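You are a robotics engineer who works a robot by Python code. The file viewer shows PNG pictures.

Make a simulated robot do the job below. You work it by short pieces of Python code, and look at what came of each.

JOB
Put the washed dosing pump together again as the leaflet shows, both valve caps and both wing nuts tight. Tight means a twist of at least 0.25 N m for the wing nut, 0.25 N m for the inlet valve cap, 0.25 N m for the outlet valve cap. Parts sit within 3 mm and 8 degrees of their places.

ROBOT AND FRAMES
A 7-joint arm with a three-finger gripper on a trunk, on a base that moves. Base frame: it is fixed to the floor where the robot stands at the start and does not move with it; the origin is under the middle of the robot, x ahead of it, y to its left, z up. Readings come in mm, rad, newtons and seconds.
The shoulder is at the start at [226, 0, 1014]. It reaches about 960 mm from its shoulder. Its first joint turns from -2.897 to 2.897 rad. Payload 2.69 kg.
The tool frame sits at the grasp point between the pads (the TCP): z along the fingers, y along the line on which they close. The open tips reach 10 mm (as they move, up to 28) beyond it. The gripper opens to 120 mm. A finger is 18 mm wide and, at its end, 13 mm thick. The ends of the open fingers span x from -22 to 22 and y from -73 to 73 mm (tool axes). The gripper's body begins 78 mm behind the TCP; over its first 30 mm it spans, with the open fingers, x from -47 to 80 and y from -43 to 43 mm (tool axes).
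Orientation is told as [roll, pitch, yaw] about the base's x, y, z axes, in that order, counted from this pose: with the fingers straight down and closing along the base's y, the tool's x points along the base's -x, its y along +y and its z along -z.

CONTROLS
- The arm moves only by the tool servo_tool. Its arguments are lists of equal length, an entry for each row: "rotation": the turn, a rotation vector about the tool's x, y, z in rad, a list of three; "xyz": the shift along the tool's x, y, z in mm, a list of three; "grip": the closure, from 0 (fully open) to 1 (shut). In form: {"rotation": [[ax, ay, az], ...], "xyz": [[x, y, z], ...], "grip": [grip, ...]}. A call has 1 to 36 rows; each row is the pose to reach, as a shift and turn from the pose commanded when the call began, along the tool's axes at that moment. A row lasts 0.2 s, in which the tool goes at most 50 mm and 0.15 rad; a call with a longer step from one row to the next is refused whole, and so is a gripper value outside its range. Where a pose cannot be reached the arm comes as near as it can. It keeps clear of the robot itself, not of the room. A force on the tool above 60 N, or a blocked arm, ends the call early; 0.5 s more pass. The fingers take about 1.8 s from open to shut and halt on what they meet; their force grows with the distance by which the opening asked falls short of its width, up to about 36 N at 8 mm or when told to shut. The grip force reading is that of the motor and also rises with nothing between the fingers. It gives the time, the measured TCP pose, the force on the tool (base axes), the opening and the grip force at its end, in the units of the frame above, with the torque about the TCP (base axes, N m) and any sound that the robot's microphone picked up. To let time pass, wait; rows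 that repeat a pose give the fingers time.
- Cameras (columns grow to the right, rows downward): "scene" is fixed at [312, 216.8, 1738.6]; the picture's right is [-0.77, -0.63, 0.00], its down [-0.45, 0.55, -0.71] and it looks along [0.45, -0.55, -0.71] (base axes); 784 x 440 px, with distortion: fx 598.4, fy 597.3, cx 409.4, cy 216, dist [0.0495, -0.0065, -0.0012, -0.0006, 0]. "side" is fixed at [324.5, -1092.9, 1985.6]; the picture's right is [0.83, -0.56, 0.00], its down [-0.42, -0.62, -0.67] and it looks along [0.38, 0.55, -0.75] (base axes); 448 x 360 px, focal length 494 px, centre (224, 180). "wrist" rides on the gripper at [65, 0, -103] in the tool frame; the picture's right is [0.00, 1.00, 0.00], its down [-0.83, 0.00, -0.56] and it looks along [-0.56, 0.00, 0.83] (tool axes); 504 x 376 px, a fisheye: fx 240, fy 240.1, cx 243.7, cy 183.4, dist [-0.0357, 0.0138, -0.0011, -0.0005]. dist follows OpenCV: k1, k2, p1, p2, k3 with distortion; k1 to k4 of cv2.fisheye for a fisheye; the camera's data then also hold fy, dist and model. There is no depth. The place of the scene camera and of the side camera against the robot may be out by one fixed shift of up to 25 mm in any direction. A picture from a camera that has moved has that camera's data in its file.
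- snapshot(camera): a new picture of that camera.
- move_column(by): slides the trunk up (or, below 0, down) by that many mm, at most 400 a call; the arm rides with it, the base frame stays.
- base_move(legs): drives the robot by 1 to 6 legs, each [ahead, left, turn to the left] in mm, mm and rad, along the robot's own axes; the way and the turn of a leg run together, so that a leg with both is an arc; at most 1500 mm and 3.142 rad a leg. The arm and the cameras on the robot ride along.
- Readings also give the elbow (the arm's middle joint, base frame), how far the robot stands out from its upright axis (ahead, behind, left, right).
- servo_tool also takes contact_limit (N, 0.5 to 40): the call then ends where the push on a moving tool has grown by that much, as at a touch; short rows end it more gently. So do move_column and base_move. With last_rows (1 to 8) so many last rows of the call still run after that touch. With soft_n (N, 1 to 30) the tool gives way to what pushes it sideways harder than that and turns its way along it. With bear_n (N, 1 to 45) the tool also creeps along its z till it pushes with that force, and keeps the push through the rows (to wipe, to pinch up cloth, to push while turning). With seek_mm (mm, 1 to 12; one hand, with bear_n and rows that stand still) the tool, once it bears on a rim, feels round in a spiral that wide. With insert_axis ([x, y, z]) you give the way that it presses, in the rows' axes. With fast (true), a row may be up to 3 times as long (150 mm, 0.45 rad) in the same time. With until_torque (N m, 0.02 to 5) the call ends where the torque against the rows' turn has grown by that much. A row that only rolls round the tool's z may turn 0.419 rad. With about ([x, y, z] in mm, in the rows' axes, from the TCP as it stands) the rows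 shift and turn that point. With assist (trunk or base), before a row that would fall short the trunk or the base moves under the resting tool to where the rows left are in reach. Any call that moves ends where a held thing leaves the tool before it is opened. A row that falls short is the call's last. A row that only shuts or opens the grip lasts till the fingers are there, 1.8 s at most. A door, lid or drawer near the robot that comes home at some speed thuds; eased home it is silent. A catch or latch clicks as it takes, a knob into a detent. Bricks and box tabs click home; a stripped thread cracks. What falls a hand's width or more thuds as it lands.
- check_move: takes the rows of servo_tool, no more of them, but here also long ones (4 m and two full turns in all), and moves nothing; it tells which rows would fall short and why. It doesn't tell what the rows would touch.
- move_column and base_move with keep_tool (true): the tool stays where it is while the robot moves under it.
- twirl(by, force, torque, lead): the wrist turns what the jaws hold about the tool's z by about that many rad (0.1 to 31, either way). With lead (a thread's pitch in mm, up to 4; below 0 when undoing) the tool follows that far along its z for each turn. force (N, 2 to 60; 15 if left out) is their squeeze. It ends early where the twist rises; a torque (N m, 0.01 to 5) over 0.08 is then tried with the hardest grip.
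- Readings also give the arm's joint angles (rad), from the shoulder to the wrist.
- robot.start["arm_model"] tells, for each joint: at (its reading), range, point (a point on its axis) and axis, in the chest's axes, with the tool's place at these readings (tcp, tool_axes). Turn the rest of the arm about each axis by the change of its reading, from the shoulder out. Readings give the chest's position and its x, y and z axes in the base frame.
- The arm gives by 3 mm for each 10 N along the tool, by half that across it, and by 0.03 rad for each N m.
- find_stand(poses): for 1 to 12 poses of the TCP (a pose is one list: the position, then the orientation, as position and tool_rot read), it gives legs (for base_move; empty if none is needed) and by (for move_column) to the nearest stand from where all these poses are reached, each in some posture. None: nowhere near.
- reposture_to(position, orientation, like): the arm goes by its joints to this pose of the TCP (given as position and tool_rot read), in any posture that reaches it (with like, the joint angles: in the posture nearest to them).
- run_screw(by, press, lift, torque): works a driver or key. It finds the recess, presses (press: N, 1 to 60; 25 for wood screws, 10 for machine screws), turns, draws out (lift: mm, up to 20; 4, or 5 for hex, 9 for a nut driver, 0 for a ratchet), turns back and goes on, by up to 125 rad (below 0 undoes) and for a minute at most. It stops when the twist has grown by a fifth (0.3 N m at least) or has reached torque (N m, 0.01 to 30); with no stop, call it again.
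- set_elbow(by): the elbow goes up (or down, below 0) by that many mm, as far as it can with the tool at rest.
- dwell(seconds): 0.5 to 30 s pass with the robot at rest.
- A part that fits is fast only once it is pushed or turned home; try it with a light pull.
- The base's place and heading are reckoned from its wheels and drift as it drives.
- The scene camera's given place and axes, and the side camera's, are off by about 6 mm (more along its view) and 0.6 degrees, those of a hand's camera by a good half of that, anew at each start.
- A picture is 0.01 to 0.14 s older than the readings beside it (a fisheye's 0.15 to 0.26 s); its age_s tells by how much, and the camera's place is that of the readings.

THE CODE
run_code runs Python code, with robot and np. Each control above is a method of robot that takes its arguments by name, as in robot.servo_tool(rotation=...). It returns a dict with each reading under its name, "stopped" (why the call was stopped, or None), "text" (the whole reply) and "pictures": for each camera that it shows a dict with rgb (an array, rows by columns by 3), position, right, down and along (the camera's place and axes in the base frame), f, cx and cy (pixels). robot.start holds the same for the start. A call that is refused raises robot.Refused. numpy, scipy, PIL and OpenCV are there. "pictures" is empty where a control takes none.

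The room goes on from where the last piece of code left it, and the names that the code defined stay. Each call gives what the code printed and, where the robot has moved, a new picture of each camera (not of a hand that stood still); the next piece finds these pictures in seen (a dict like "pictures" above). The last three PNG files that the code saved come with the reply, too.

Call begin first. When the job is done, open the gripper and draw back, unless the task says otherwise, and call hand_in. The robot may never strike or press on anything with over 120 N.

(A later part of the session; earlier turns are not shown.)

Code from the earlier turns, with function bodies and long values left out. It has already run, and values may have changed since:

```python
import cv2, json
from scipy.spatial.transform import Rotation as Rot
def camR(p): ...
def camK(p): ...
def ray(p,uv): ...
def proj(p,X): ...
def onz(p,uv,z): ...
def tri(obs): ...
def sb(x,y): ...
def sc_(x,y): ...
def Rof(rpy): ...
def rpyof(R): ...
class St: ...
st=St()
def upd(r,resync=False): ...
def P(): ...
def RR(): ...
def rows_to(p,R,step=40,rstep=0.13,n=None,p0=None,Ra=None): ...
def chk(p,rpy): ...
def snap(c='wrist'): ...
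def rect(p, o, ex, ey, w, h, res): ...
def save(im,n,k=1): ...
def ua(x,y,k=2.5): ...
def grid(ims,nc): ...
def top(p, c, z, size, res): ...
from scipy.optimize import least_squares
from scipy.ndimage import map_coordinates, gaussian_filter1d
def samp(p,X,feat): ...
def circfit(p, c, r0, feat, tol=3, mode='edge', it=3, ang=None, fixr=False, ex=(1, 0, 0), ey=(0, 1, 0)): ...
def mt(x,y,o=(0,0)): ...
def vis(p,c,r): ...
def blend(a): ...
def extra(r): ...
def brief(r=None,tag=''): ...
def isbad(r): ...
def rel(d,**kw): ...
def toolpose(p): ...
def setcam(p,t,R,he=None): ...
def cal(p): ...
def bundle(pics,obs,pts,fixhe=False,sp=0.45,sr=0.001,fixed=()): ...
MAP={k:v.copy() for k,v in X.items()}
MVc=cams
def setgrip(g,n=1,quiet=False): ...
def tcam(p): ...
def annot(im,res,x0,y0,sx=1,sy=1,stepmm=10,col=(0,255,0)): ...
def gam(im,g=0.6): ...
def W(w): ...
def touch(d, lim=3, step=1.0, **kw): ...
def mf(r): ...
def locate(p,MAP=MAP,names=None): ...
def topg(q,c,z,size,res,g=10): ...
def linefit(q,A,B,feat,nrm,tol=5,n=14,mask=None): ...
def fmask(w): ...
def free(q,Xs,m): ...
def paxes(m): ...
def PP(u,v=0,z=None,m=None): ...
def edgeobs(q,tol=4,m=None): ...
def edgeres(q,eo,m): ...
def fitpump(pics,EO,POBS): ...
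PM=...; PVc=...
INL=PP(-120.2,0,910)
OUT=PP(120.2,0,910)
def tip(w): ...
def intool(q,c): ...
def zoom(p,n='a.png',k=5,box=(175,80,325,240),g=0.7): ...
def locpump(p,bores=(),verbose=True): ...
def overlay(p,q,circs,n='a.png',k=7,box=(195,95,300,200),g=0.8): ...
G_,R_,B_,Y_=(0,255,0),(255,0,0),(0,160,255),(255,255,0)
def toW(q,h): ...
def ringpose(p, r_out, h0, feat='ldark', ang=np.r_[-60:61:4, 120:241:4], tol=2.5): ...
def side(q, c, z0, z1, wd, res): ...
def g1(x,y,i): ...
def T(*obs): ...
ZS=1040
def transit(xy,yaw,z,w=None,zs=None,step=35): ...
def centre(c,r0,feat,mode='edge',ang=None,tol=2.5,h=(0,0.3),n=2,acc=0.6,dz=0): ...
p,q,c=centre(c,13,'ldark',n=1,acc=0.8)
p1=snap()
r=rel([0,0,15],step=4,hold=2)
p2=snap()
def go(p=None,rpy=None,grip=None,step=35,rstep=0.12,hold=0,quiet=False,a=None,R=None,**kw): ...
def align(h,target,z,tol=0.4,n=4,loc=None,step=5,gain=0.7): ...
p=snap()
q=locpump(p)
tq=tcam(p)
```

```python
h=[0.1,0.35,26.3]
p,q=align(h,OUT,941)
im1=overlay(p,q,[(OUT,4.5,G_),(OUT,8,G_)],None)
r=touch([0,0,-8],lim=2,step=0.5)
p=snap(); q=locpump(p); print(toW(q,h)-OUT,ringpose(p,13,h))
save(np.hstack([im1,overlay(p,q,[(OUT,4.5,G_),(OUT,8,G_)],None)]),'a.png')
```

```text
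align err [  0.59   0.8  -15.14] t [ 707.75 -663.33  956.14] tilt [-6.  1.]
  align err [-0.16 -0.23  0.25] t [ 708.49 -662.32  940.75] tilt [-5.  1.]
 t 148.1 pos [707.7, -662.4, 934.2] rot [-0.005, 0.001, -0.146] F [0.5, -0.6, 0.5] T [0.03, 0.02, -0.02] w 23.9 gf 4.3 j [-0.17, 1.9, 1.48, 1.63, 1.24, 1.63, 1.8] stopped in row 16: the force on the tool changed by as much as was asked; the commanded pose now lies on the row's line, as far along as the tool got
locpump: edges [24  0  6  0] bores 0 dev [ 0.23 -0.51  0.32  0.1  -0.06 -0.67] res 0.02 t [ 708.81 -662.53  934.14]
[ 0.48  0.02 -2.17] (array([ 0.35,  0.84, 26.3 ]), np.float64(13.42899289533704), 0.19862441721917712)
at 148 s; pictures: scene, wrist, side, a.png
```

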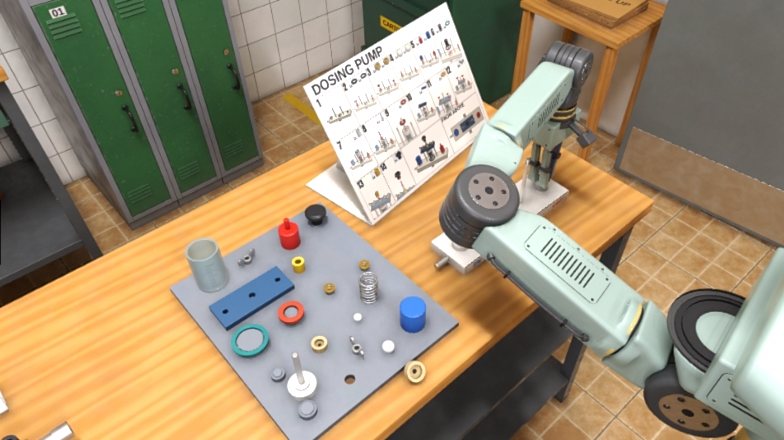

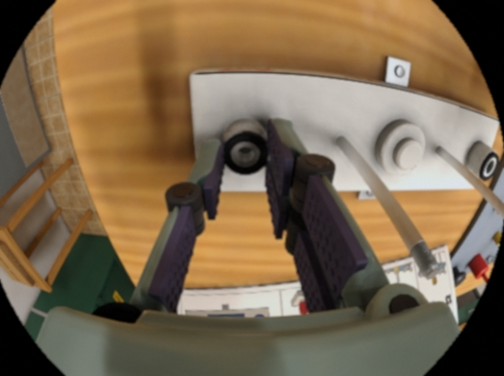

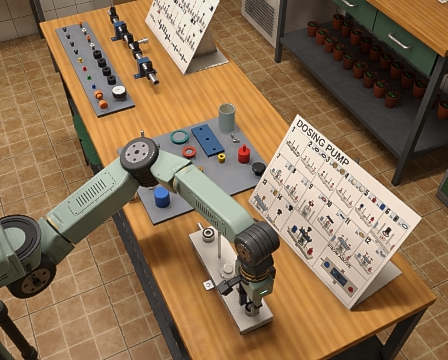

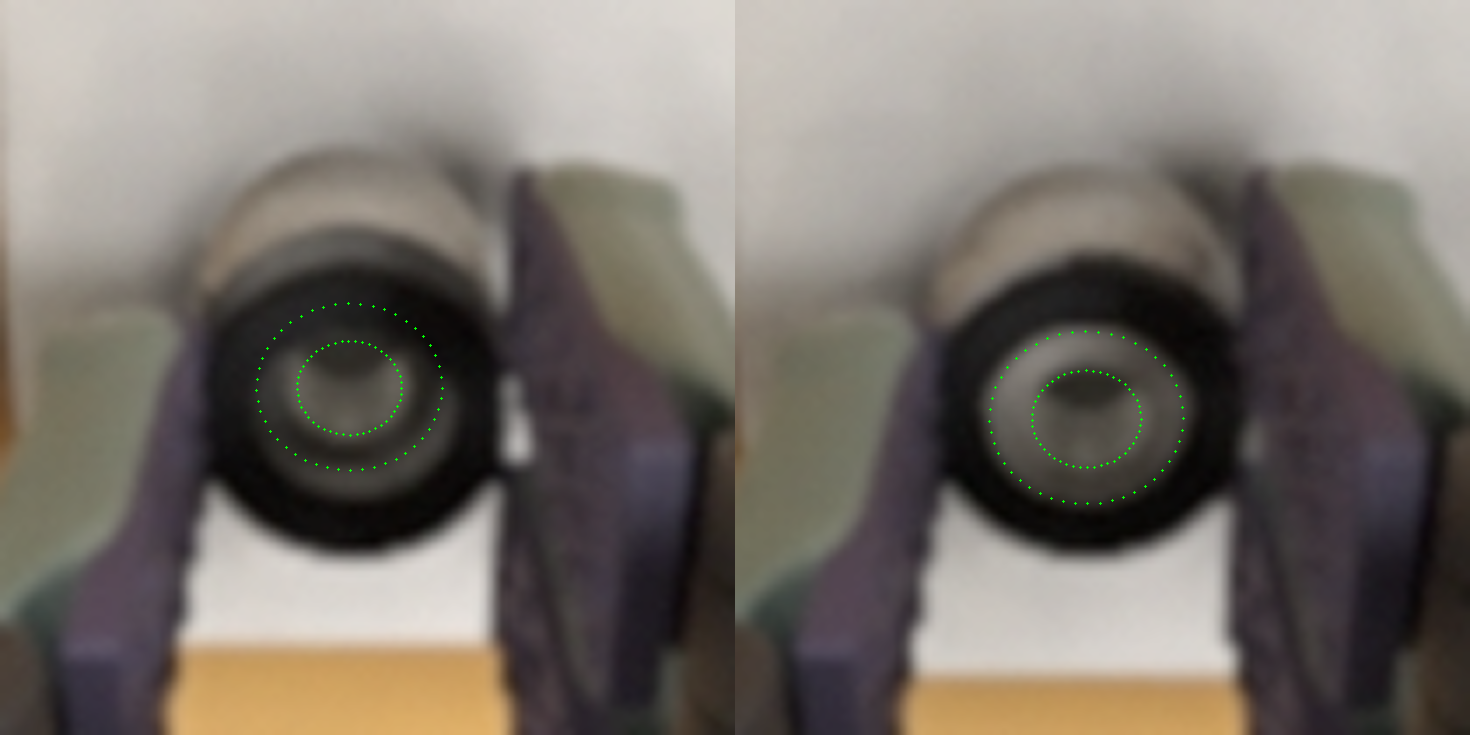

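```python
setgrip(W(35),3,True)
rel([0,0,25],step=6,hold=2)
p=snap(); q=locpump(p,[(OUT,4.5)])
for z in (908,909,910): print(z,[ (c-OUT,round(r,2),round(e,2)) for c,r,e in [circfit(q,[*OUT[:2],z],13,'ldark',tol=2),circfit(q,[*OUT[:2],z],8.7,'ldark',tol=2,mode='inner')]])
overlay(p,q,[(OUT,4.5,G_)],'a.png',box=(195,70,300,175))
go([OUT[0],OUT[1],1050],quiet=True)
go([720,-350,1050],[0,0,0],grip=W(70),quiet=True)
SV=[]
for pp,rpy in [([680,-168,990],[0,0,0]),([640,-168,950],[0,0,0]),([600,-168,950],[0,-0.2,0])]:
    r=go(pp,rpy,step=25,hold=2); SV.append(cal(snap()))
    if isbad(r): break
def look(q,c,size=50,res=10):
    d=np.array(c,float)-q['position']; d/=np.linalg.norm(d); ex=np.cross(d,[0,0,1.]) if abs(d[2])<0.97 else np.array([0,-1.,0]); ex-=d*(ex@d); ex/=np.linalg.norm(ex); ey=np.cross(d,ex)
    return gam(rect(q,np.array(c)-(ex+ey)*size/2,ex,ey,size,size,res),0.75)
save(np.hstack([look(q,[643,-166,880],56,9) for q in SV]),'b.png')
```

```text
t 150.5 pos [708.1, -661.1, 959.4] rot [-0.005, 0.001, -0.146] F [0.4, 0.1, -0.3] T [-0.01, -0.01, 0.02] w 34.8 gf 0.1 j [-0.16, 1.93, 1.45, 1.6, 1.21, 1.67, 1.81] mean force: [-0.01, -0.16, 0.37]
locpump: edges [28  0  7  0] bores 1 dev [ 0.42 -1.71  0.01 -0.06  0.17 -0.11] res 0.05 t [ 708.15 -662.61  958.96]
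908 [(array([-0.01,  0.09, -2.  ]), np.float64(12.95), 0.19), (array([ 0.66,  0.11, -2.  ]), np.float64(8.99), 0.1)]
909 [(array([-0.43,  0.14, -1.  ]), np.float64(12.86), 0.18), (array([ 0.24,  0.16, -1.  ]), np.float64(8.93), 0.1)]
910 [(array([-0.84,  0.19,  0.  ]), np.float64(12.78), 0.19), (array([-0.18,  0.22,  0.  ]), np.float64(8.87), 0.1)]
 t 155.8 pos [679.5, -168.0, 991.9] rot [0.001, 0.001, 0.007] F [-0.5, -0.6, -0.4] T [0.02, 0.01, -0.01] w 70.1 gf 0.0 j [-1.46, 1.87, 1.19, 1.96, 1.14, 1.79, 2.53] mean force: [-0.06, 0.61, -0.3]
 t 157.0 pos [638.9, -166.9, 950.4] rot [0.003, -0.001, 0.007] F [0.3, -0.8, -0.2] T [0.0, 0.04, -0.01] w 70.1 gf 0.1 j [-1.57, 1.81, 1.21, 2.14, 1.17, 1.74, 2.5] mean force: [0.14, 0.0, -0.35]
 t 158.1 pos [598.8, -168.4, 951.4] rot [0.005, -0.2, 0.004] F [-0.7, -0.6, 0.7] T [-0.02, -0.01, 0.02] w 70.1 gf 0.0 j [-1.78, 1.71, 1.07, 2.37, 1.23, 1.65, 2.48] mean force: [-0.05, -0.29, 0.14]
at 158 s; pictures: scene, wrist, side, a.png, b.png
```

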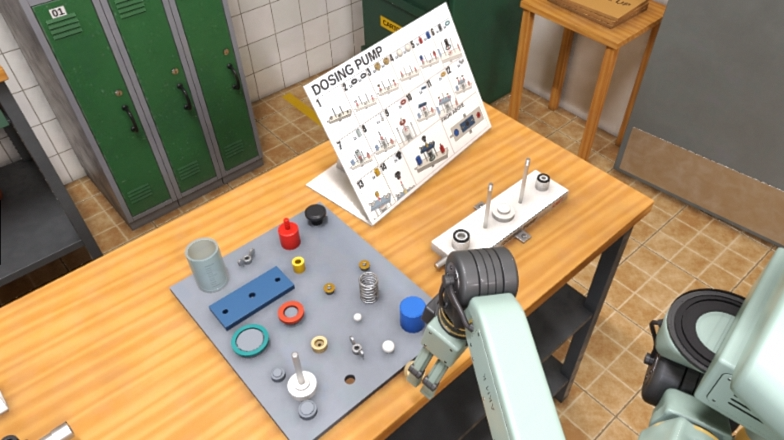

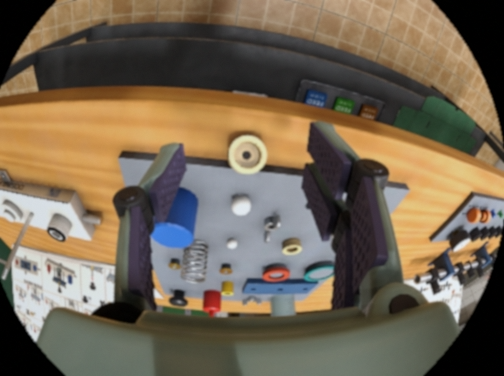

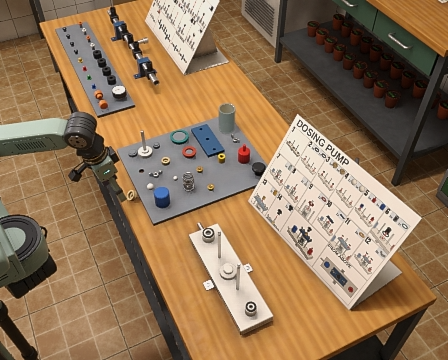

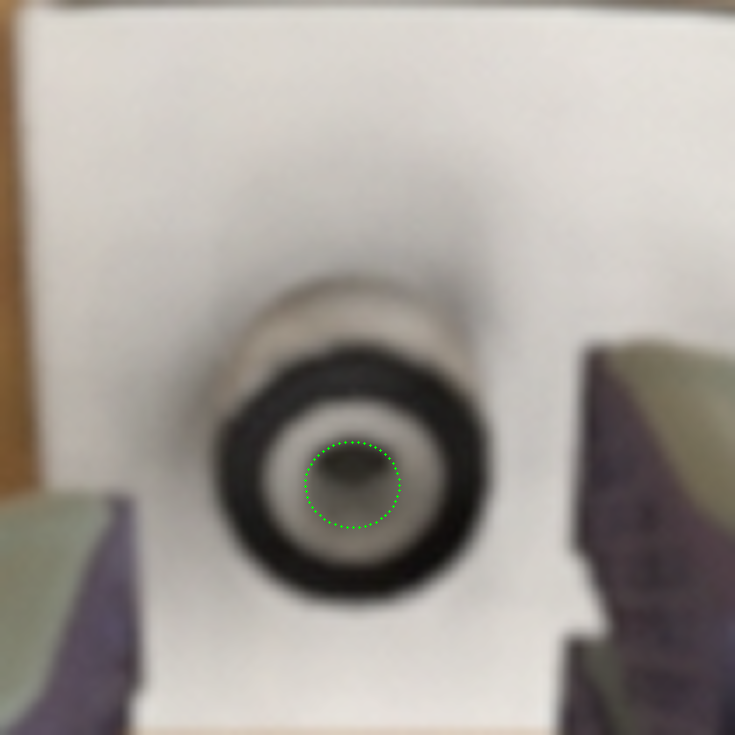

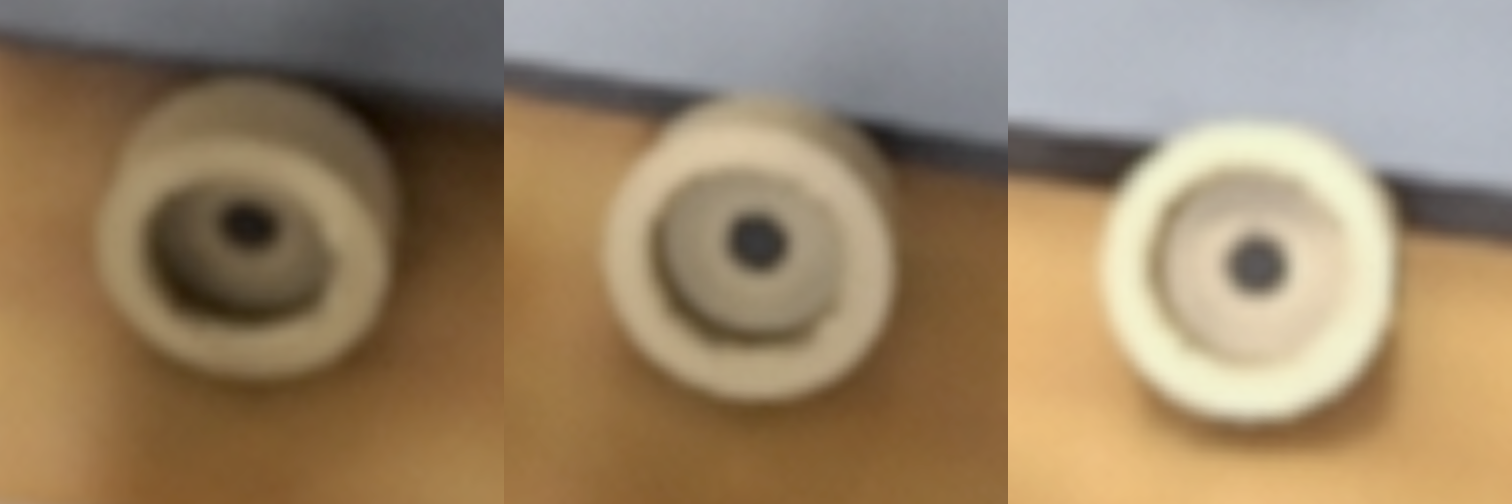

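```python
def basis(n):
    n=np.array(n,float); n/=np.linalg.norm(n); a=np.cross([0,1.,0],n); a/=np.linalg.norm(a); return a,np.cross(n,a),n
def edgepts(q,c,n,r,tol,na=48,ang=None):
    ex,ey,n=basis(n); a=np.linspace(0,2*np.pi,na,endpoint=False) if ang is None else np.radians(ang)
    u=np.cos(a)[:,None]*ex+np.sin(a)[:,None]*ey; rs=r+np.arange(-tol-1,tol+1.01,0.1); Xs=np.array(c)+u[:,None,:]*rs[None,:,None]
    uv=proj(q,Xs.reshape(-1,3)); g=0
    for ch in range(3):
        v=map_coordinates(q['rgb'][...,ch].astype(float),[uv[:,1],uv[:,0]],order=3,mode='nearest').reshape(Xs.shape[:2])
        g=g+gaussian_filter1d(v,4,axis=1,order=1,mode='nearest')**2
    i=g[:,10:-10].argmax(1)+10; ok=(i>10)&(i<len(rs)-11)
    return proj(q,Xs[np.arange(len(a)),i][ok]).reshape(-1,2)
def fit3d(qs,c,n,r,tols=(2.5,1.5,1.0),fixr=False,ang=None):
    c=np.array(c,float); n=np.array(n,float)/np.linalg.norm(n)
    for tol in tols:
        D=[np.atleast_2d(ray(q,edgepts(q,c,n,r,tol,ang=ang))) for q in qs]; ex,ey,_=basis(n)
        def un(x):
            m=n+x[3]*ex+x[4]*ey; return c+x[:3],m/np.linalg.norm(m),r+(0 if fixr else x[5])
        def f(x):
            cc,m,rr=un(x); o=[x[:3]*0.01,x[5:]*0.01]
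            for q,d in zip(qs,D):
                Xp=q['position']+d*(((cc-q['position'])@m)/(d@m))[:,None]; o.append(np.linalg.norm(Xp-cc,axis=1)-rr)
            return np.concatenate(o)
        so=least_squares(f,np.zeros(6),loss='cauchy',f_scale=0.3); c,n,r=un(so.x)
    return c,n,r,np.median(abs(so.fun))
def lookpt(q,c,x,y,size,res):
    d=np.array(c,float)-q['position']; d/=np.linalg.norm(d); ex=np.cross(d,[0,0,1.]) if abs(d[2])<0.97 else np.array([0,-1.,0]); ex-=d*(ex@d); ex/=np.linalg.norm(ex); ey=np.cross(d,ex)
    return proj(q,np.array(c)+ex*(x/res-size/2)+ey*(y/res-size/2))
c0=[643,-166,880]
ctop,e1=tri([(q,lookpt(q,c0,x,y,56,9)) for q,(x,y) in zip(SV,[(243,259),(748-504,263),(1247-1008,271)])])
chole,e2=tri([(q,lookpt(q,c0,x,y,56,9)) for q,(x,y) in zip(SV,[(249,223),(758-504,242),(1257-1008,264)])])
print(ctop,e1,chole,e2,(ctop-chole)/np.linalg.norm(ctop-chole))
n0=SV[2]['position']-ctop; print(n0/np.linalg.norm(n0))
cs,ns,rs_,e=fit3d(SV,ctop,n0,16.2); print(cs,ns,rs_,e,np.degrees(np.arccos(ns[2])),np.arctan2(-ns[1],-ns[0]))
print(fit3d(SV,ctop,n0,11))
save(np.hstack([look(q,[643,-166,878],56,9) for q in (MVc[7],MVc[6],MVc[5])]),'b.png')
```

```text
[ 642.63 -164.87  877.09] [0.1, 0.4, 0.4] [ 647.28 -165.69  872.42] [0.2, 0.4, 0.2] [-0.7   0.12  0.7 ]
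[-0.62 -0.03  0.79]
[ 642.1  -164.72  877.69] [-0.69  0.15  0.71] 16.56442304481502 0.11046062831643866 44.9916751762838 -0.22095433663191116
(array([ 643.08, -164.78,  876.97]), array([-0.76,  0.07,  0.65]), np.float64(11.609114386995076), np.float64(0.1532403064005674))
at 158 s; pictures: b.png
```

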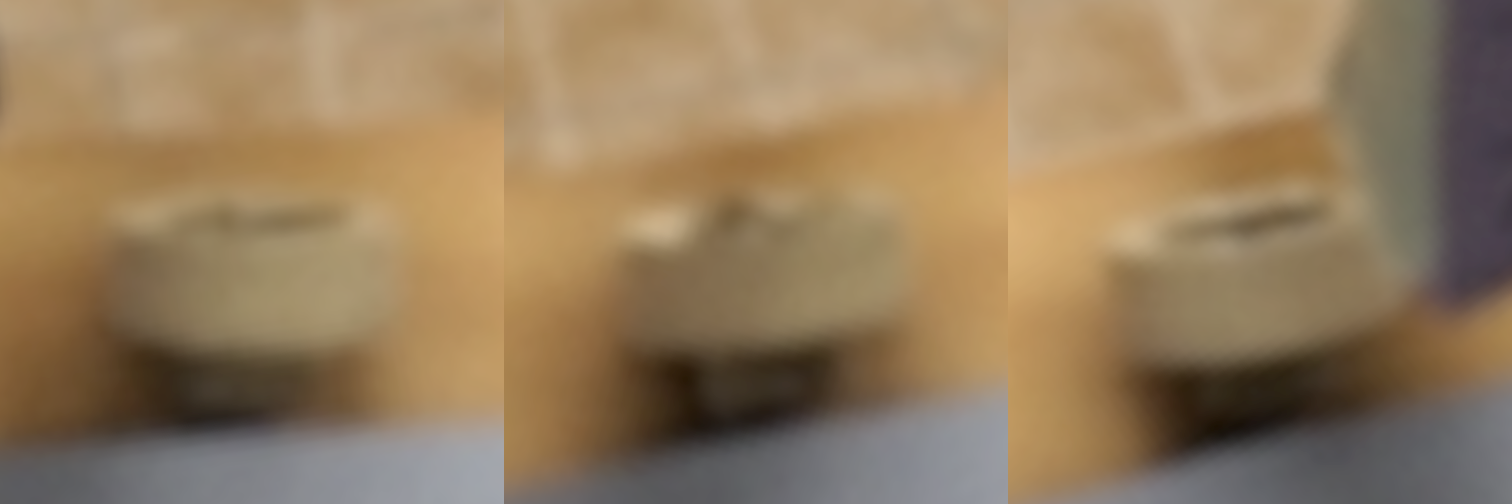

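```python
c1=[643,-166,878]
obs=[(q,lookpt(q,c0,x,y,56,9)) for q,(x,y) in zip(SV,[(243,259),(748-504,263),(1247-1008,271)])]
obs2=[(q,lookpt(q,c1,x,y,56,9)) for q,(x,y) in zip((MVc[7],MVc[6],MVc[5]),[(255,217),(765-504,218),(1250-1008,222)])]
ct,e=tri(obs+obs2); print(ct,e)
print(tri(obs2+obs[:1]))
# table height: match wood grain and tabs between views
def ncc(qa,qb,c,z,size=60):
    a=top(qa,c,z,size,2).astype(float).mean(-1); b=top(qb,c,z,size,2).astype(float).mean(-1)
    a=cv2.GaussianBlur(a,(0,0),2)-cv2.GaussianBlur(a,(0,0),10); b=cv2.GaussianBlur(b,(0,0),2)-cv2.GaussianBlur(b,(0,0),10)
    return (a*b).sum()/np.sqrt((a*a).sum()*(b*b).sum())
zs=np.arange(850,876,1.0)
for i,j,c in ((1,11,(640,-620)),(6,12,(660,-440)),(3,12,(650,-440)),(1,10,(640,-660))):
    v=[ncc(PVc[i],PVc[j],c,z,50) for z in zs]; print(i,j,zs[np.argmax(v)],np.round(max(v),2))
save(grid([topg(PVc[i],PP(0,-55)[:2],866,50,6) for i in (1,2,3,6,7,8,11,10)],4),'a.png')
save(np.hstack([side(q,PP(100,-44.5),850,920,70,7) if 0 else annot(rect(q,PP(-150,-44.5,900),paxes(PM)[0],[0,0,-1],60,50,8),8,0,900,1,-1) for q in (SV[2],PVc[3],SV[1])]),'b.png')
```

```text
[ 640.98 -165.05  880.79] [1.3, 0.5, 1.3, 0.4, 0.7, 0.9]
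(array([ 641.8 , -165.38,  882.26]), [0.2, 0.7, 1.0, 0.4])
1 11 865.0 0.13
6 12 862.0 0.9
3 12 862.0 0.72
1 10 875.0 0.27
at 158 s; pictures: a.png, b.png
```

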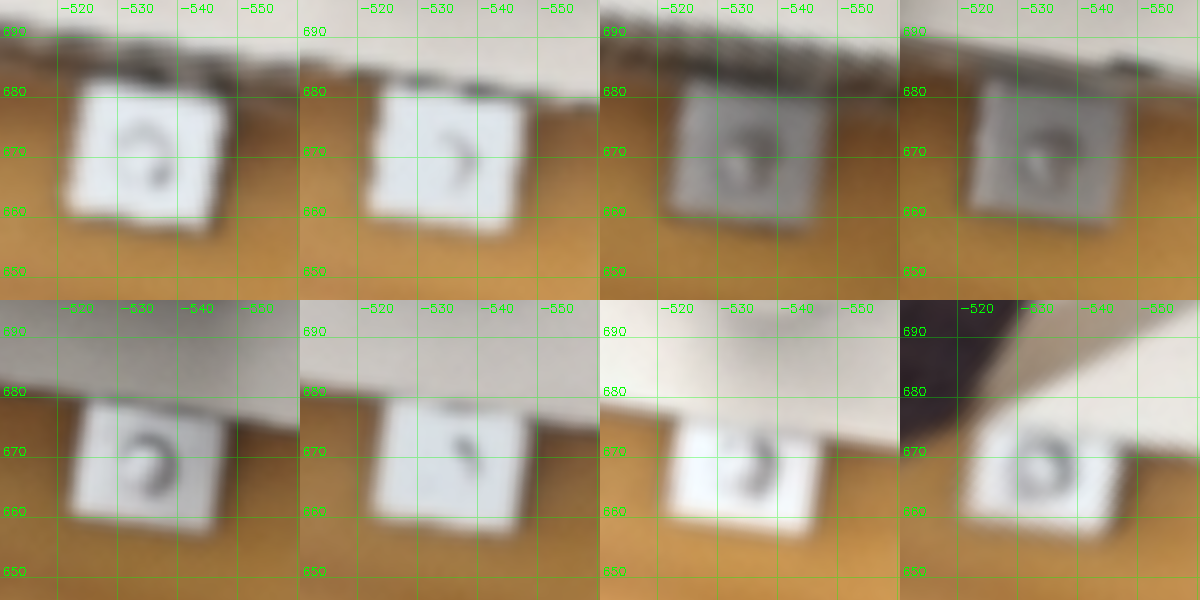

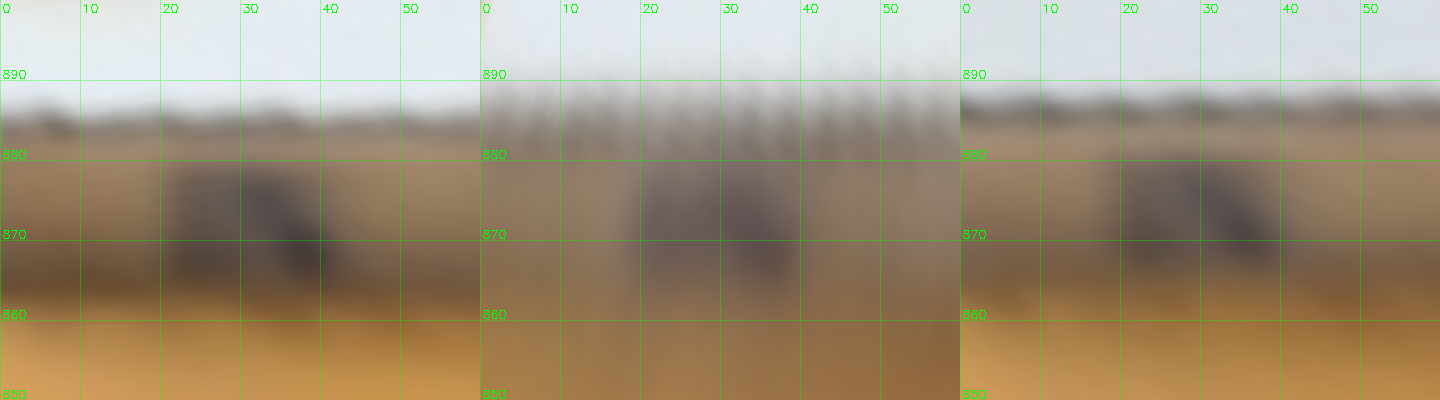

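```python
ZT=862.4
def fitn(qs,c,n,r):
    return [fit3d([q],c,n,r,fixr=True) for q in qs]
for o in fitn(SV,[641,-165,881.5],ns,16.2): print(o[0],o[1],np.degrees(np.arccos(o[1][2])).round(1),np.arctan2(-o[1][1],-o[1][0]).round(2),o[3].round(2))
def chk(p,rpy):
    ro,xy=rows_to(p,Rof(rpy),40,0.12,p0=st.cp,Ra=st.cR)
    r=robot.check_move(rotation=ro,xyz=xy,grip=[st.grip]*len(ro))
    print(np.round(p,1),rpy,r['text'][:500])
cs=np.array([641.2,-165.1,882.])
for pit in (-0.77,-0.6,-0.45):
    rpy=[0,pit,-0.19]; zt=Rof(rpy)[:,2]
    chk(cs-zt*22,rpy); chk(cs-zt*50,rpy)
print(st.last['elbow'],st.last['chest position'])
```

```text
[ 641.83 -164.73  879.97] [-0.68  0.15  0.72] 44.1 -0.22 0.1
[ 641.02 -165.01  880.74] [-0.68  0.16  0.72] 44.0 -0.23 0.03
[ 639.21 -165.11  881.71] [-0.55 -0.22  0.81] 36.2 0.37 0.09
[ 626.2 -162.2  897.8] [0, -0.77, -0.19] would fall short: row 5, 6 (row 5: joint 4 at its end (1 is at the shoulder); short by 5.0 mm and 0.052 rad; the last pose is in reach with the trunk moved by -50.0 mm; with assist the robot looks for a place from which the rows are in reach)
[ 607.  -158.5  917.9] [0, -0.77, -0.19] would fall short: row 5, 6 (row 5: joint 4 at its end (1 is at the shoulder); short by 4.0 mm and 0.052 rad; the last pose is in reach with the trunk moved by -50.0 mm; with assist the robot looks for a place from which the rows are in reach)
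[ 629.  -162.8  900.2] [0, -0.6, -0.19] every row is in reach
[ 613.5 -159.8  923.3] [0, -0.6, -0.19] every row is in reach
[ 631.8 -163.3  901.8] [0, -0.45, -0.19] every row is in reach
[ 619.8 -161.   927. ] [0, -0.45, -0.19] every row is in reach
[260.7, 25.0, 1084.8] [205.7, -329.4, 1015.8]
at 158 s; pictures: scene, wrist, side
```

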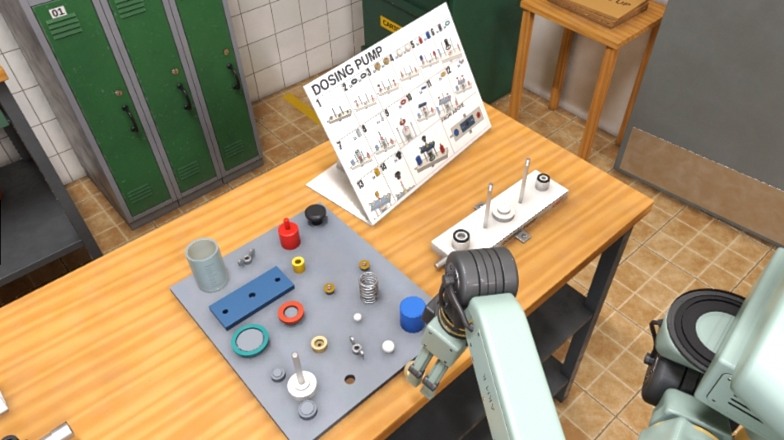

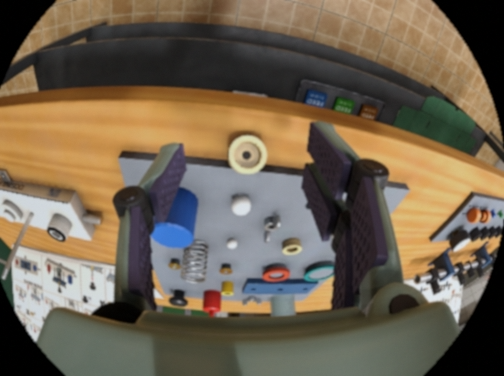

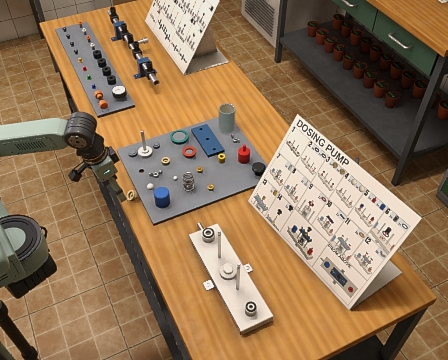

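```python
rpyS=[0,-0.66,-0.22]; Rs=Rof(rpyS); ns=np.array([-np.sin(0.768)*np.cos(0.22),np.sin(0.768)*np.sin(0.22),np.cos(0.768)])
cs=np.array([641.0,-165.0,881.7]); hs=np.array([1.5,0.3,21])
tg=cs-Rs@hs
r=go(tg-Rs[:,2]*40,rpyS,grip=W(43),step=15,rstep=0.08,hold=2); assert not isbad(r)
SV.append(cal(snap()))
r=go(tg-Rs[:,2]*17,step=8,hold=2); assert not isbad(r)
p=snap(); q=cal(p); SV.append(q)
o=fit3d([q],cs,ns,16.2,fixr=True); print(o, intool(q,o[0]), q['Rt'].T@o[1])
o=fit3d([SV[0],SV[1],SV[-2],q],cs,ns,16.2); print(o, intool(q,o[0]), q['Rt'].T@o[1])
zoom(p,k=6)
```

```text
t 160.1 pos [605.1, -157.1, 931.2] rot [-0.003, -0.665, -0.223] F [0.4, 1.0, 0.0] T [0.0, -0.01, 0.02] w 42.8 gf 0.0 j [-2.04, 1.31, 1.07, 2.55, 1.48, 1.43, 2.88] mean force: [-0.42, -0.05, -0.13]
 t 161.2 pos [619.6, -159.7, 913.8] rot [-0.001, -0.662, -0.223] F [-0.1, -0.3, 0.2] T [0.0, 0.02, 0.0] w 42.8 gf 0.1 j [-2.01, 1.29, 1.14, 2.54, 1.56, 1.4, 2.87] mean force: [0.43, 0.26, -0.15]
(array([ 640.09, -164.52,  880.78]), array([-0.71,  0.15,  0.69]), 16.2, np.float64(0.013920985162704014)) [ 3.18 -0.2  39.19] [ 0.14 -0.01 -0.99]
(array([ 641.65, -164.95,  879.6 ]), array([-0.69,  0.16,  0.71]), np.float64(16.384721067384813), np.float64(0.20441770458904962)) [ 2.64 -0.27 41.12] [ 0.12  0.01 -0.99]
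at 161 s; pictures: scene, wrist, side, a.png
```

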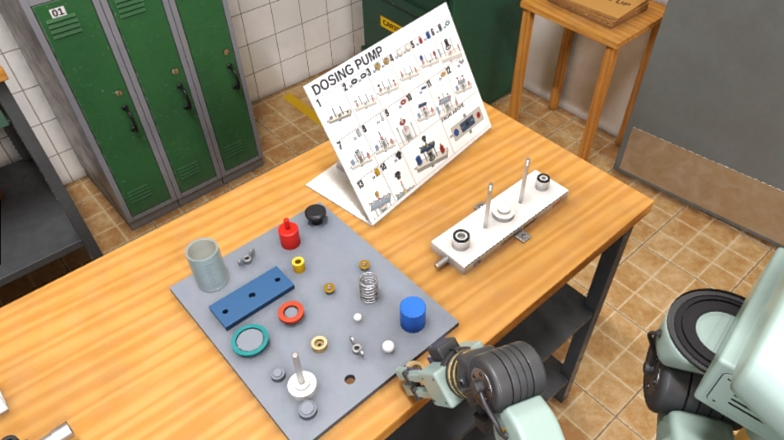

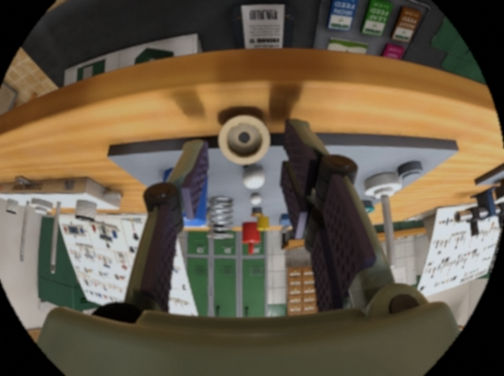

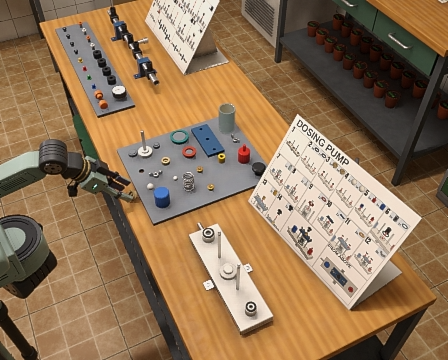

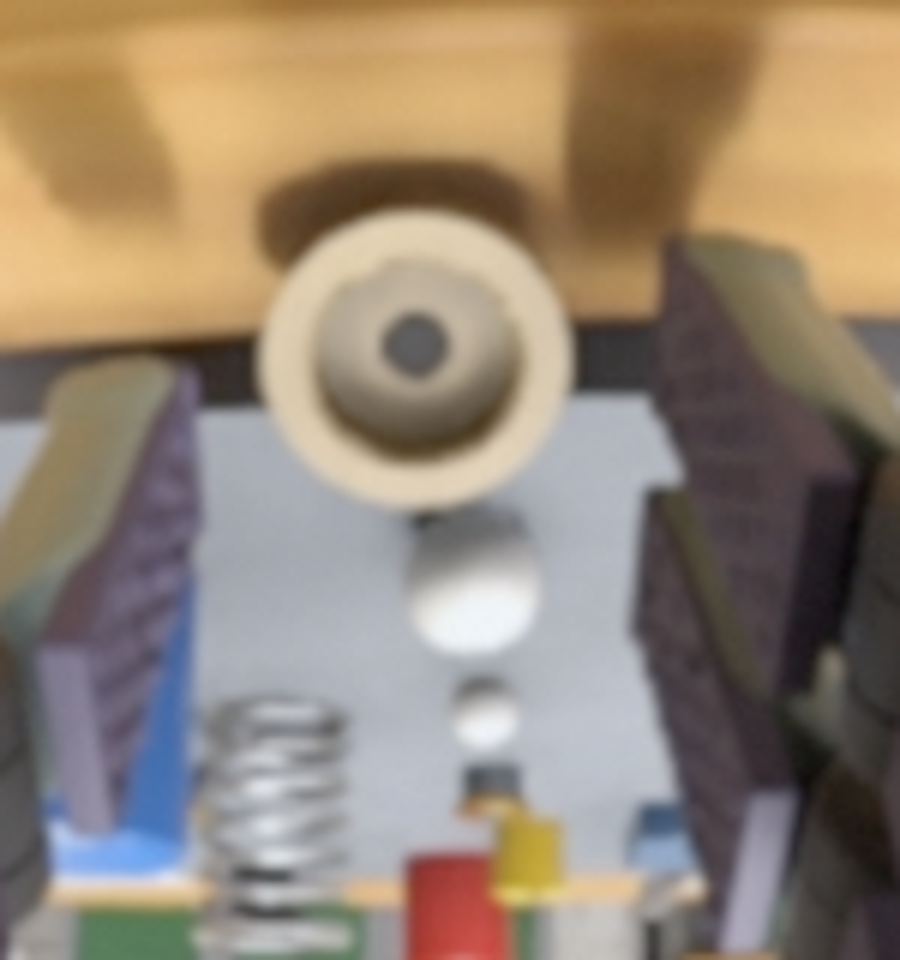

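```python
r=rel(st.cR@np.array([1.2,-0.5,8]),step=4,hold=1,quiet=True)
r=touch(st.cR@np.array([0,0,11]),lim=2,step=0.8)
p=snap(); q=cal(p)
o=fit3d([q],[640.5,-164.7,880.5],ns,16.2,fixr=True); print(o, intool(q,o[0]), q['Rt'].T@o[1])
zoom(p,k=6)
```

```text
t 165.3 pos [630.1, -164.0, 896.6] rot [-0.002, -0.662, -0.223] F [-1.2, -0.9, -0.1] T [0.01, -0.04, -0.03] w 42.8 gf 0.1 j [-1.99, 1.27, 1.21, 2.55, 1.63, 1.38, 2.87]
(array([ 640.8 , -166.08,  879.68]), array([-0.69,  0.15,  0.71]), 16.2, np.float64(0.024209749295955874)) [ 1.41  0.55 19.65] [ 0.12 -0.01 -0.99]
at 165 s; pictures: scene, wrist, side, a.png
```

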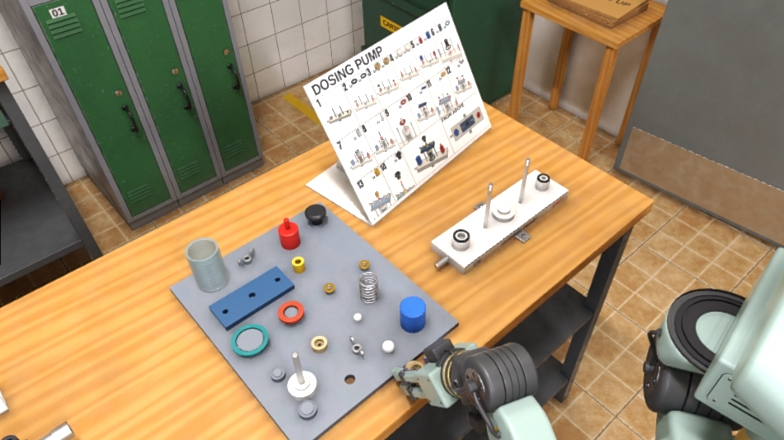

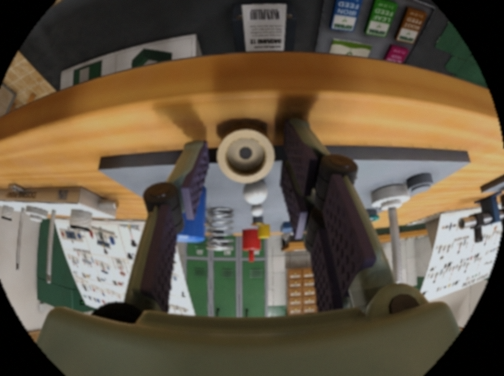

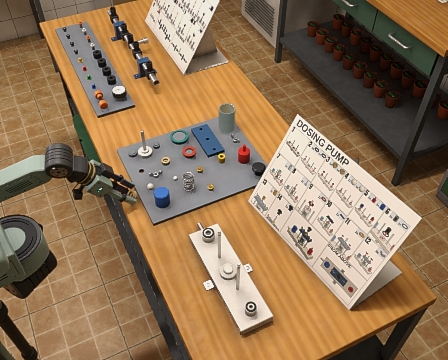

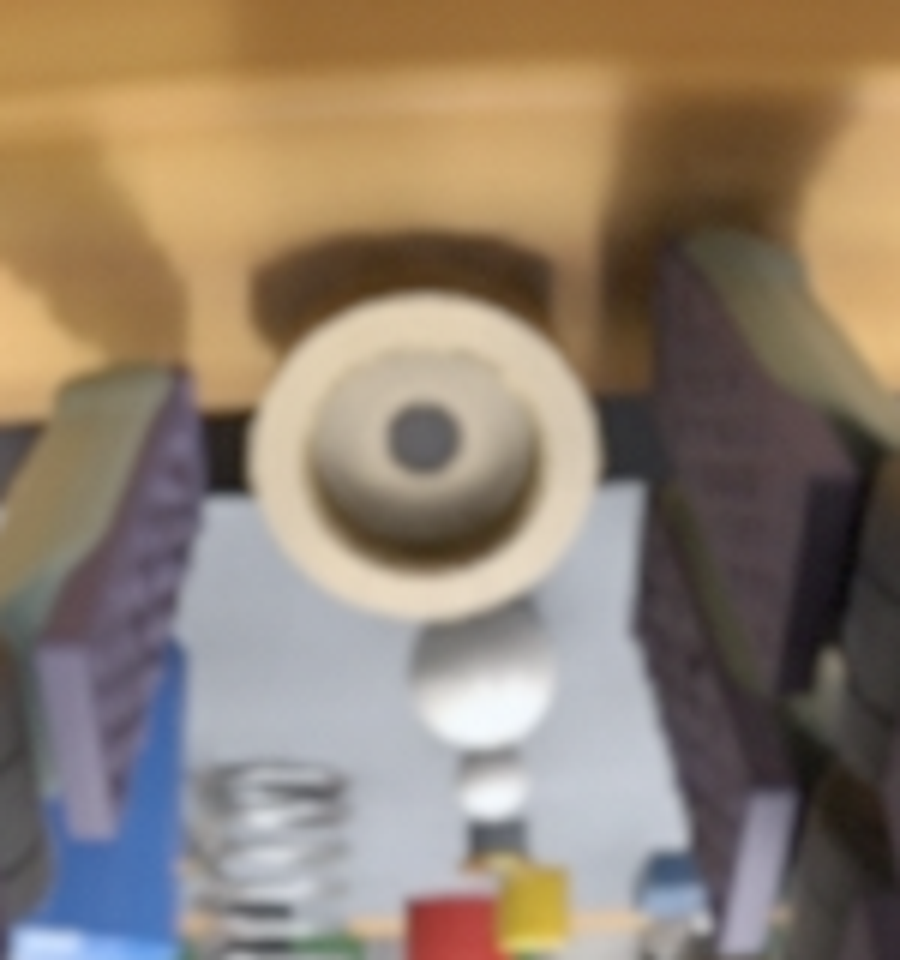

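```python
r=setgrip(W(27.5),4)
p1=snap()
r=rel([-3,0,14],step=3,hold=2)
p=snap(); tq=tcam(p)
for pp in (p1,p):
    o=fit3d([tcam(pp)],[1.4,0.4,20],[0.1,0,-1],16.2,fixr=True); print(o)
save(np.hstack([zoom(p1,None),zoom(p,None)]),'a.png',5)
```

```text
t 166.7 pos [630.1, -164.0, 896.6] rot [-0.002, -0.662, -0.223] F [0.3, -0.2, 0.7] T [0.01, 0.02, -0.01] w 30.8 gf 11.7 j [-1.99, 1.27, 1.21, 2.55, 1.63, 1.38, 2.87] mean force: [-0.02, -0.01, 0.14]
 t 168.2 pos [625.6, -162.6, 910.7] rot [-0.002, -0.662, -0.223] F [0.5, -0.1, -0.7] T [-0.04, -0.01, 0.01] w 30.8 gf 11.8 j [-1.99, 1.29, 1.16, 2.54, 1.58, 1.4, 2.86] mean force: [0.01, -0.35, -0.14]
(array([ 1.87,  0.74, 19.64]), array([ 0.74, -0.02, -0.67]), 16.2, np.float64(0.0860559294541261))
(array([ 0.91,  0.73, 18.85]), array([ 0.1 ,  0.01, -1.  ]), 16.2, np.float64(0.08989102407615945))
at 168 s; pictures: scene, wrist, side, a.png
```

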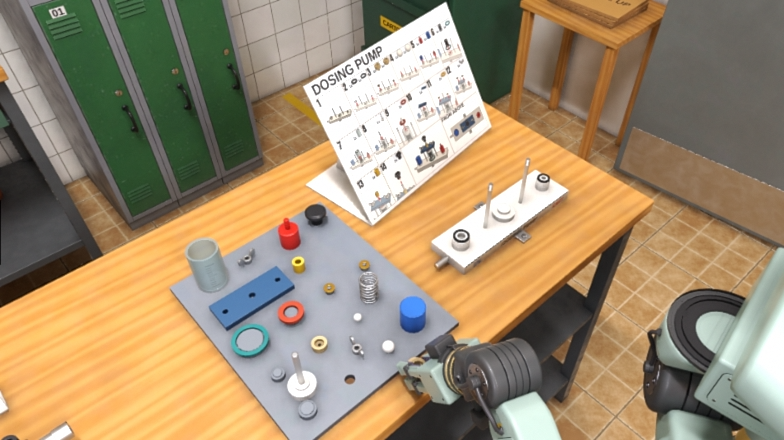

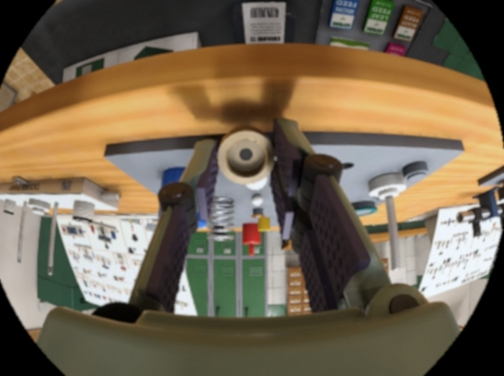

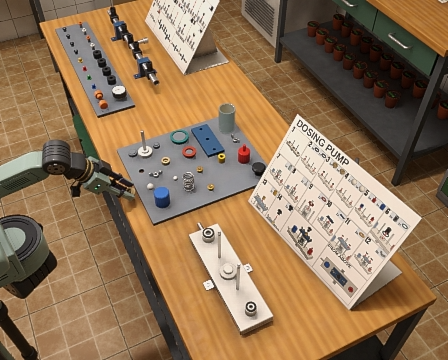

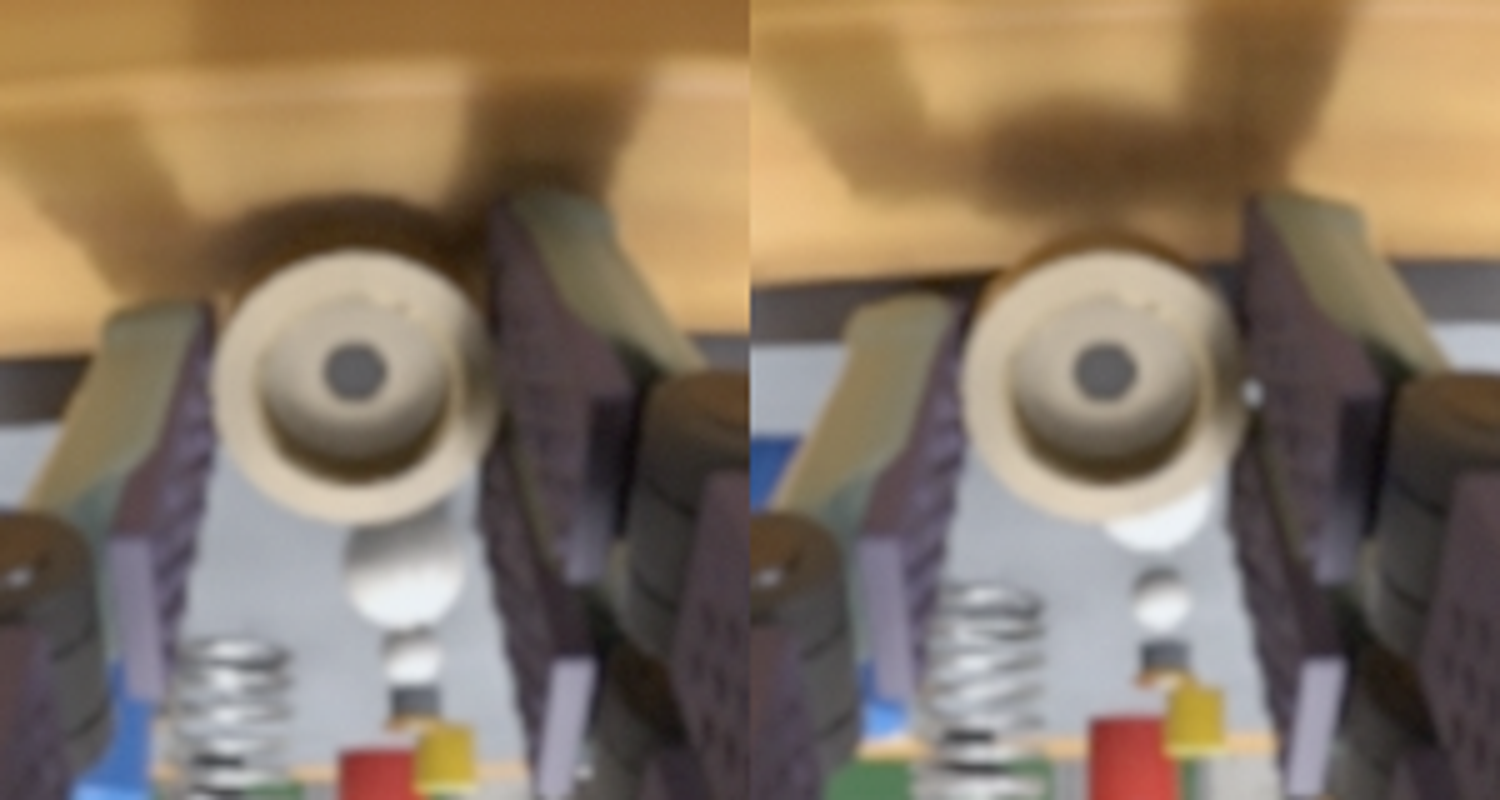

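```python
r=go([625,-165,960],[0,-0.55,-0.2],step=15,rstep=0.06,quiet=True); assert not isbad(r)
r=go([680,-230,1020],[0,-0.1,-0.146],step=20,rstep=0.08,quiet=True); assert not isbad(r)
r=go([INL[0],INL[1]+30,1035],[0,0.11,-0.146],step=25,rstep=0.06,quiet=True); assert not isbad(r)
r=go([INL[0]+3,INL[1],965],step=15,hold=2)
p=snap(); q=locpump(p); tq=tcam(p)
o=fit3d([tq],[1.0,0.6,19.3],[0.1,0,-1],16.2,fixr=True); print(o,q['Rt']@o[1])
o2=fit3d([tq],[1.0,0.6,19.3],[0.1,0,-1],11.2); print(o2)
overlay(p,q,[(INL,7.6,G_)],box=(185,85,310,200))
```

```text
t 174.8 pos [744.8, -424.1, 965.5] rot [-0.004, 0.104, -0.148] F [0.5, -0.1, -1.8] T [-0.01, 0.03, 0.0] w 30.8 gf 11.7 j [-0.76, 1.96, 1.4, 1.78, 1.07, 1.71, 2.21] mean force: [0.01, -0.3, -0.32]
locpump: edges [21  0  0  3] bores 0 dev [-1.28  0.43 -0.39  0.37  0.18 -2.8 ] res 0.07 t [ 743.24 -424.23  965.43]
(array([ 4.44,  1.19, 16.61]), array([ 0.38,  0.26, -0.89]), 16.2, np.float64(0.11574021613841978)) [-0.24  0.3   0.92]
(array([ 63.28,  -1.04, -99.96]), array([-0.02, -0.01, -1.  ]), np.float64(0.0027642284393524542), np.float64(3.1390668768765256e-09))
at 175 s; pictures: scene, wrist, side, a.png
```

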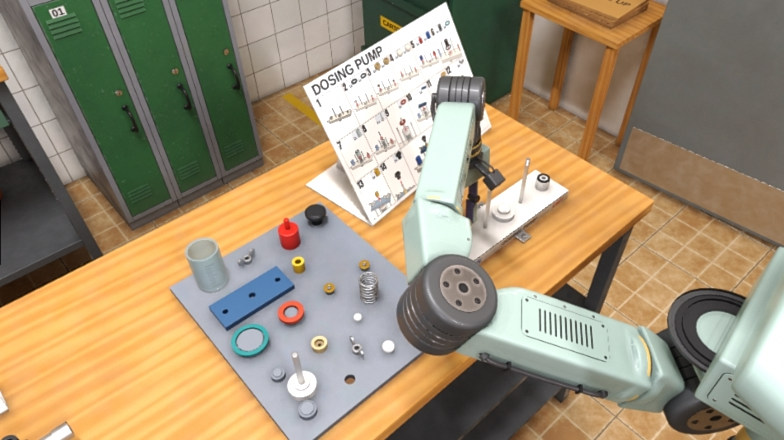

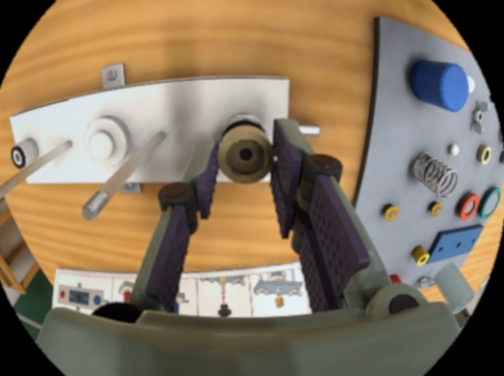

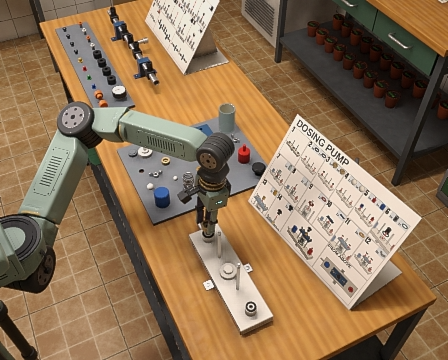

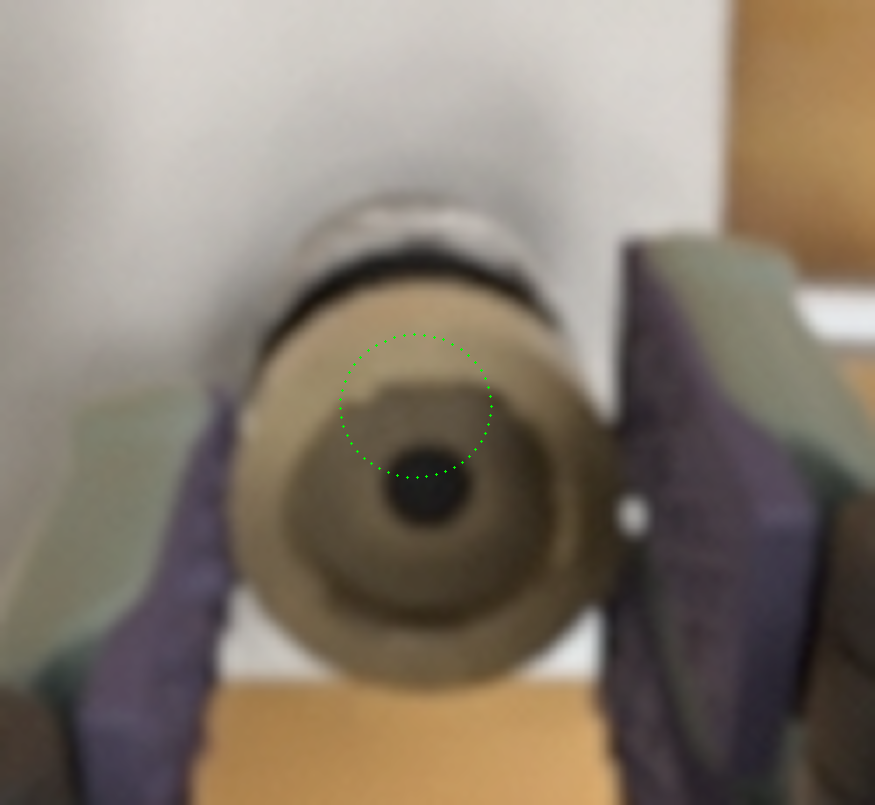

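```python
h=[-1.3,0.65,40.7]
p,q=align(h,INL,954)
im1=overlay(p,q,[(INL,7.6,G_)],None,box=(185,85,310,200),k=6)
r=touch([0,0,-16],lim=2.5,step=0.6)
p=snap(); q=locpump(p); print(toW(q,h)-INL)
save(np.hstack([im1,overlay(p,q,[(INL,16.2,G_)],None,box=(185,85,310,200),k=6)]),'a.png')
```

```text
align err [  2.78  -1.2  -11.43] t [ 743.21 -424.2   965.43] tilt [ -4. 104.]
  align err [-2.41  0.13  0.26] t [ 748.37 -425.57  953.74] tilt [ -3. 103.]
  align err [-0.26 -0.59 -0.23] t [ 746.2  -424.88  954.23] tilt [ -2. 103.]
  align err [-0.14  0.05 -0.13] t [ 746.08 -425.52  954.13] tilt [ -2. 103.]
 t 182.5 pos [747.1, -425.8, 941.9] rot [-0.002, 0.104, -0.148] F [0.2, -0.1, 0.0] T [-0.02, 0.0, -0.02] w 30.8 gf 11.6 j [-0.75, 1.93, 1.43, 1.81, 1.11, 1.67, 2.2] stopped in row 23: the force on the tool changed by as much as was asked; the commanded pose now lies on the row's line, as far along as the tool got
locpump: edges [25  0  0  3] bores 0 dev [-1.   -0.06 -0.46  0.18  0.12 -1.44] res 0.04 t [ 746.13 -425.65  941.32]
[ 0.17 -0.18 -9.3 ]
at 183 s; pictures: scene, wrist, side, a.png
```

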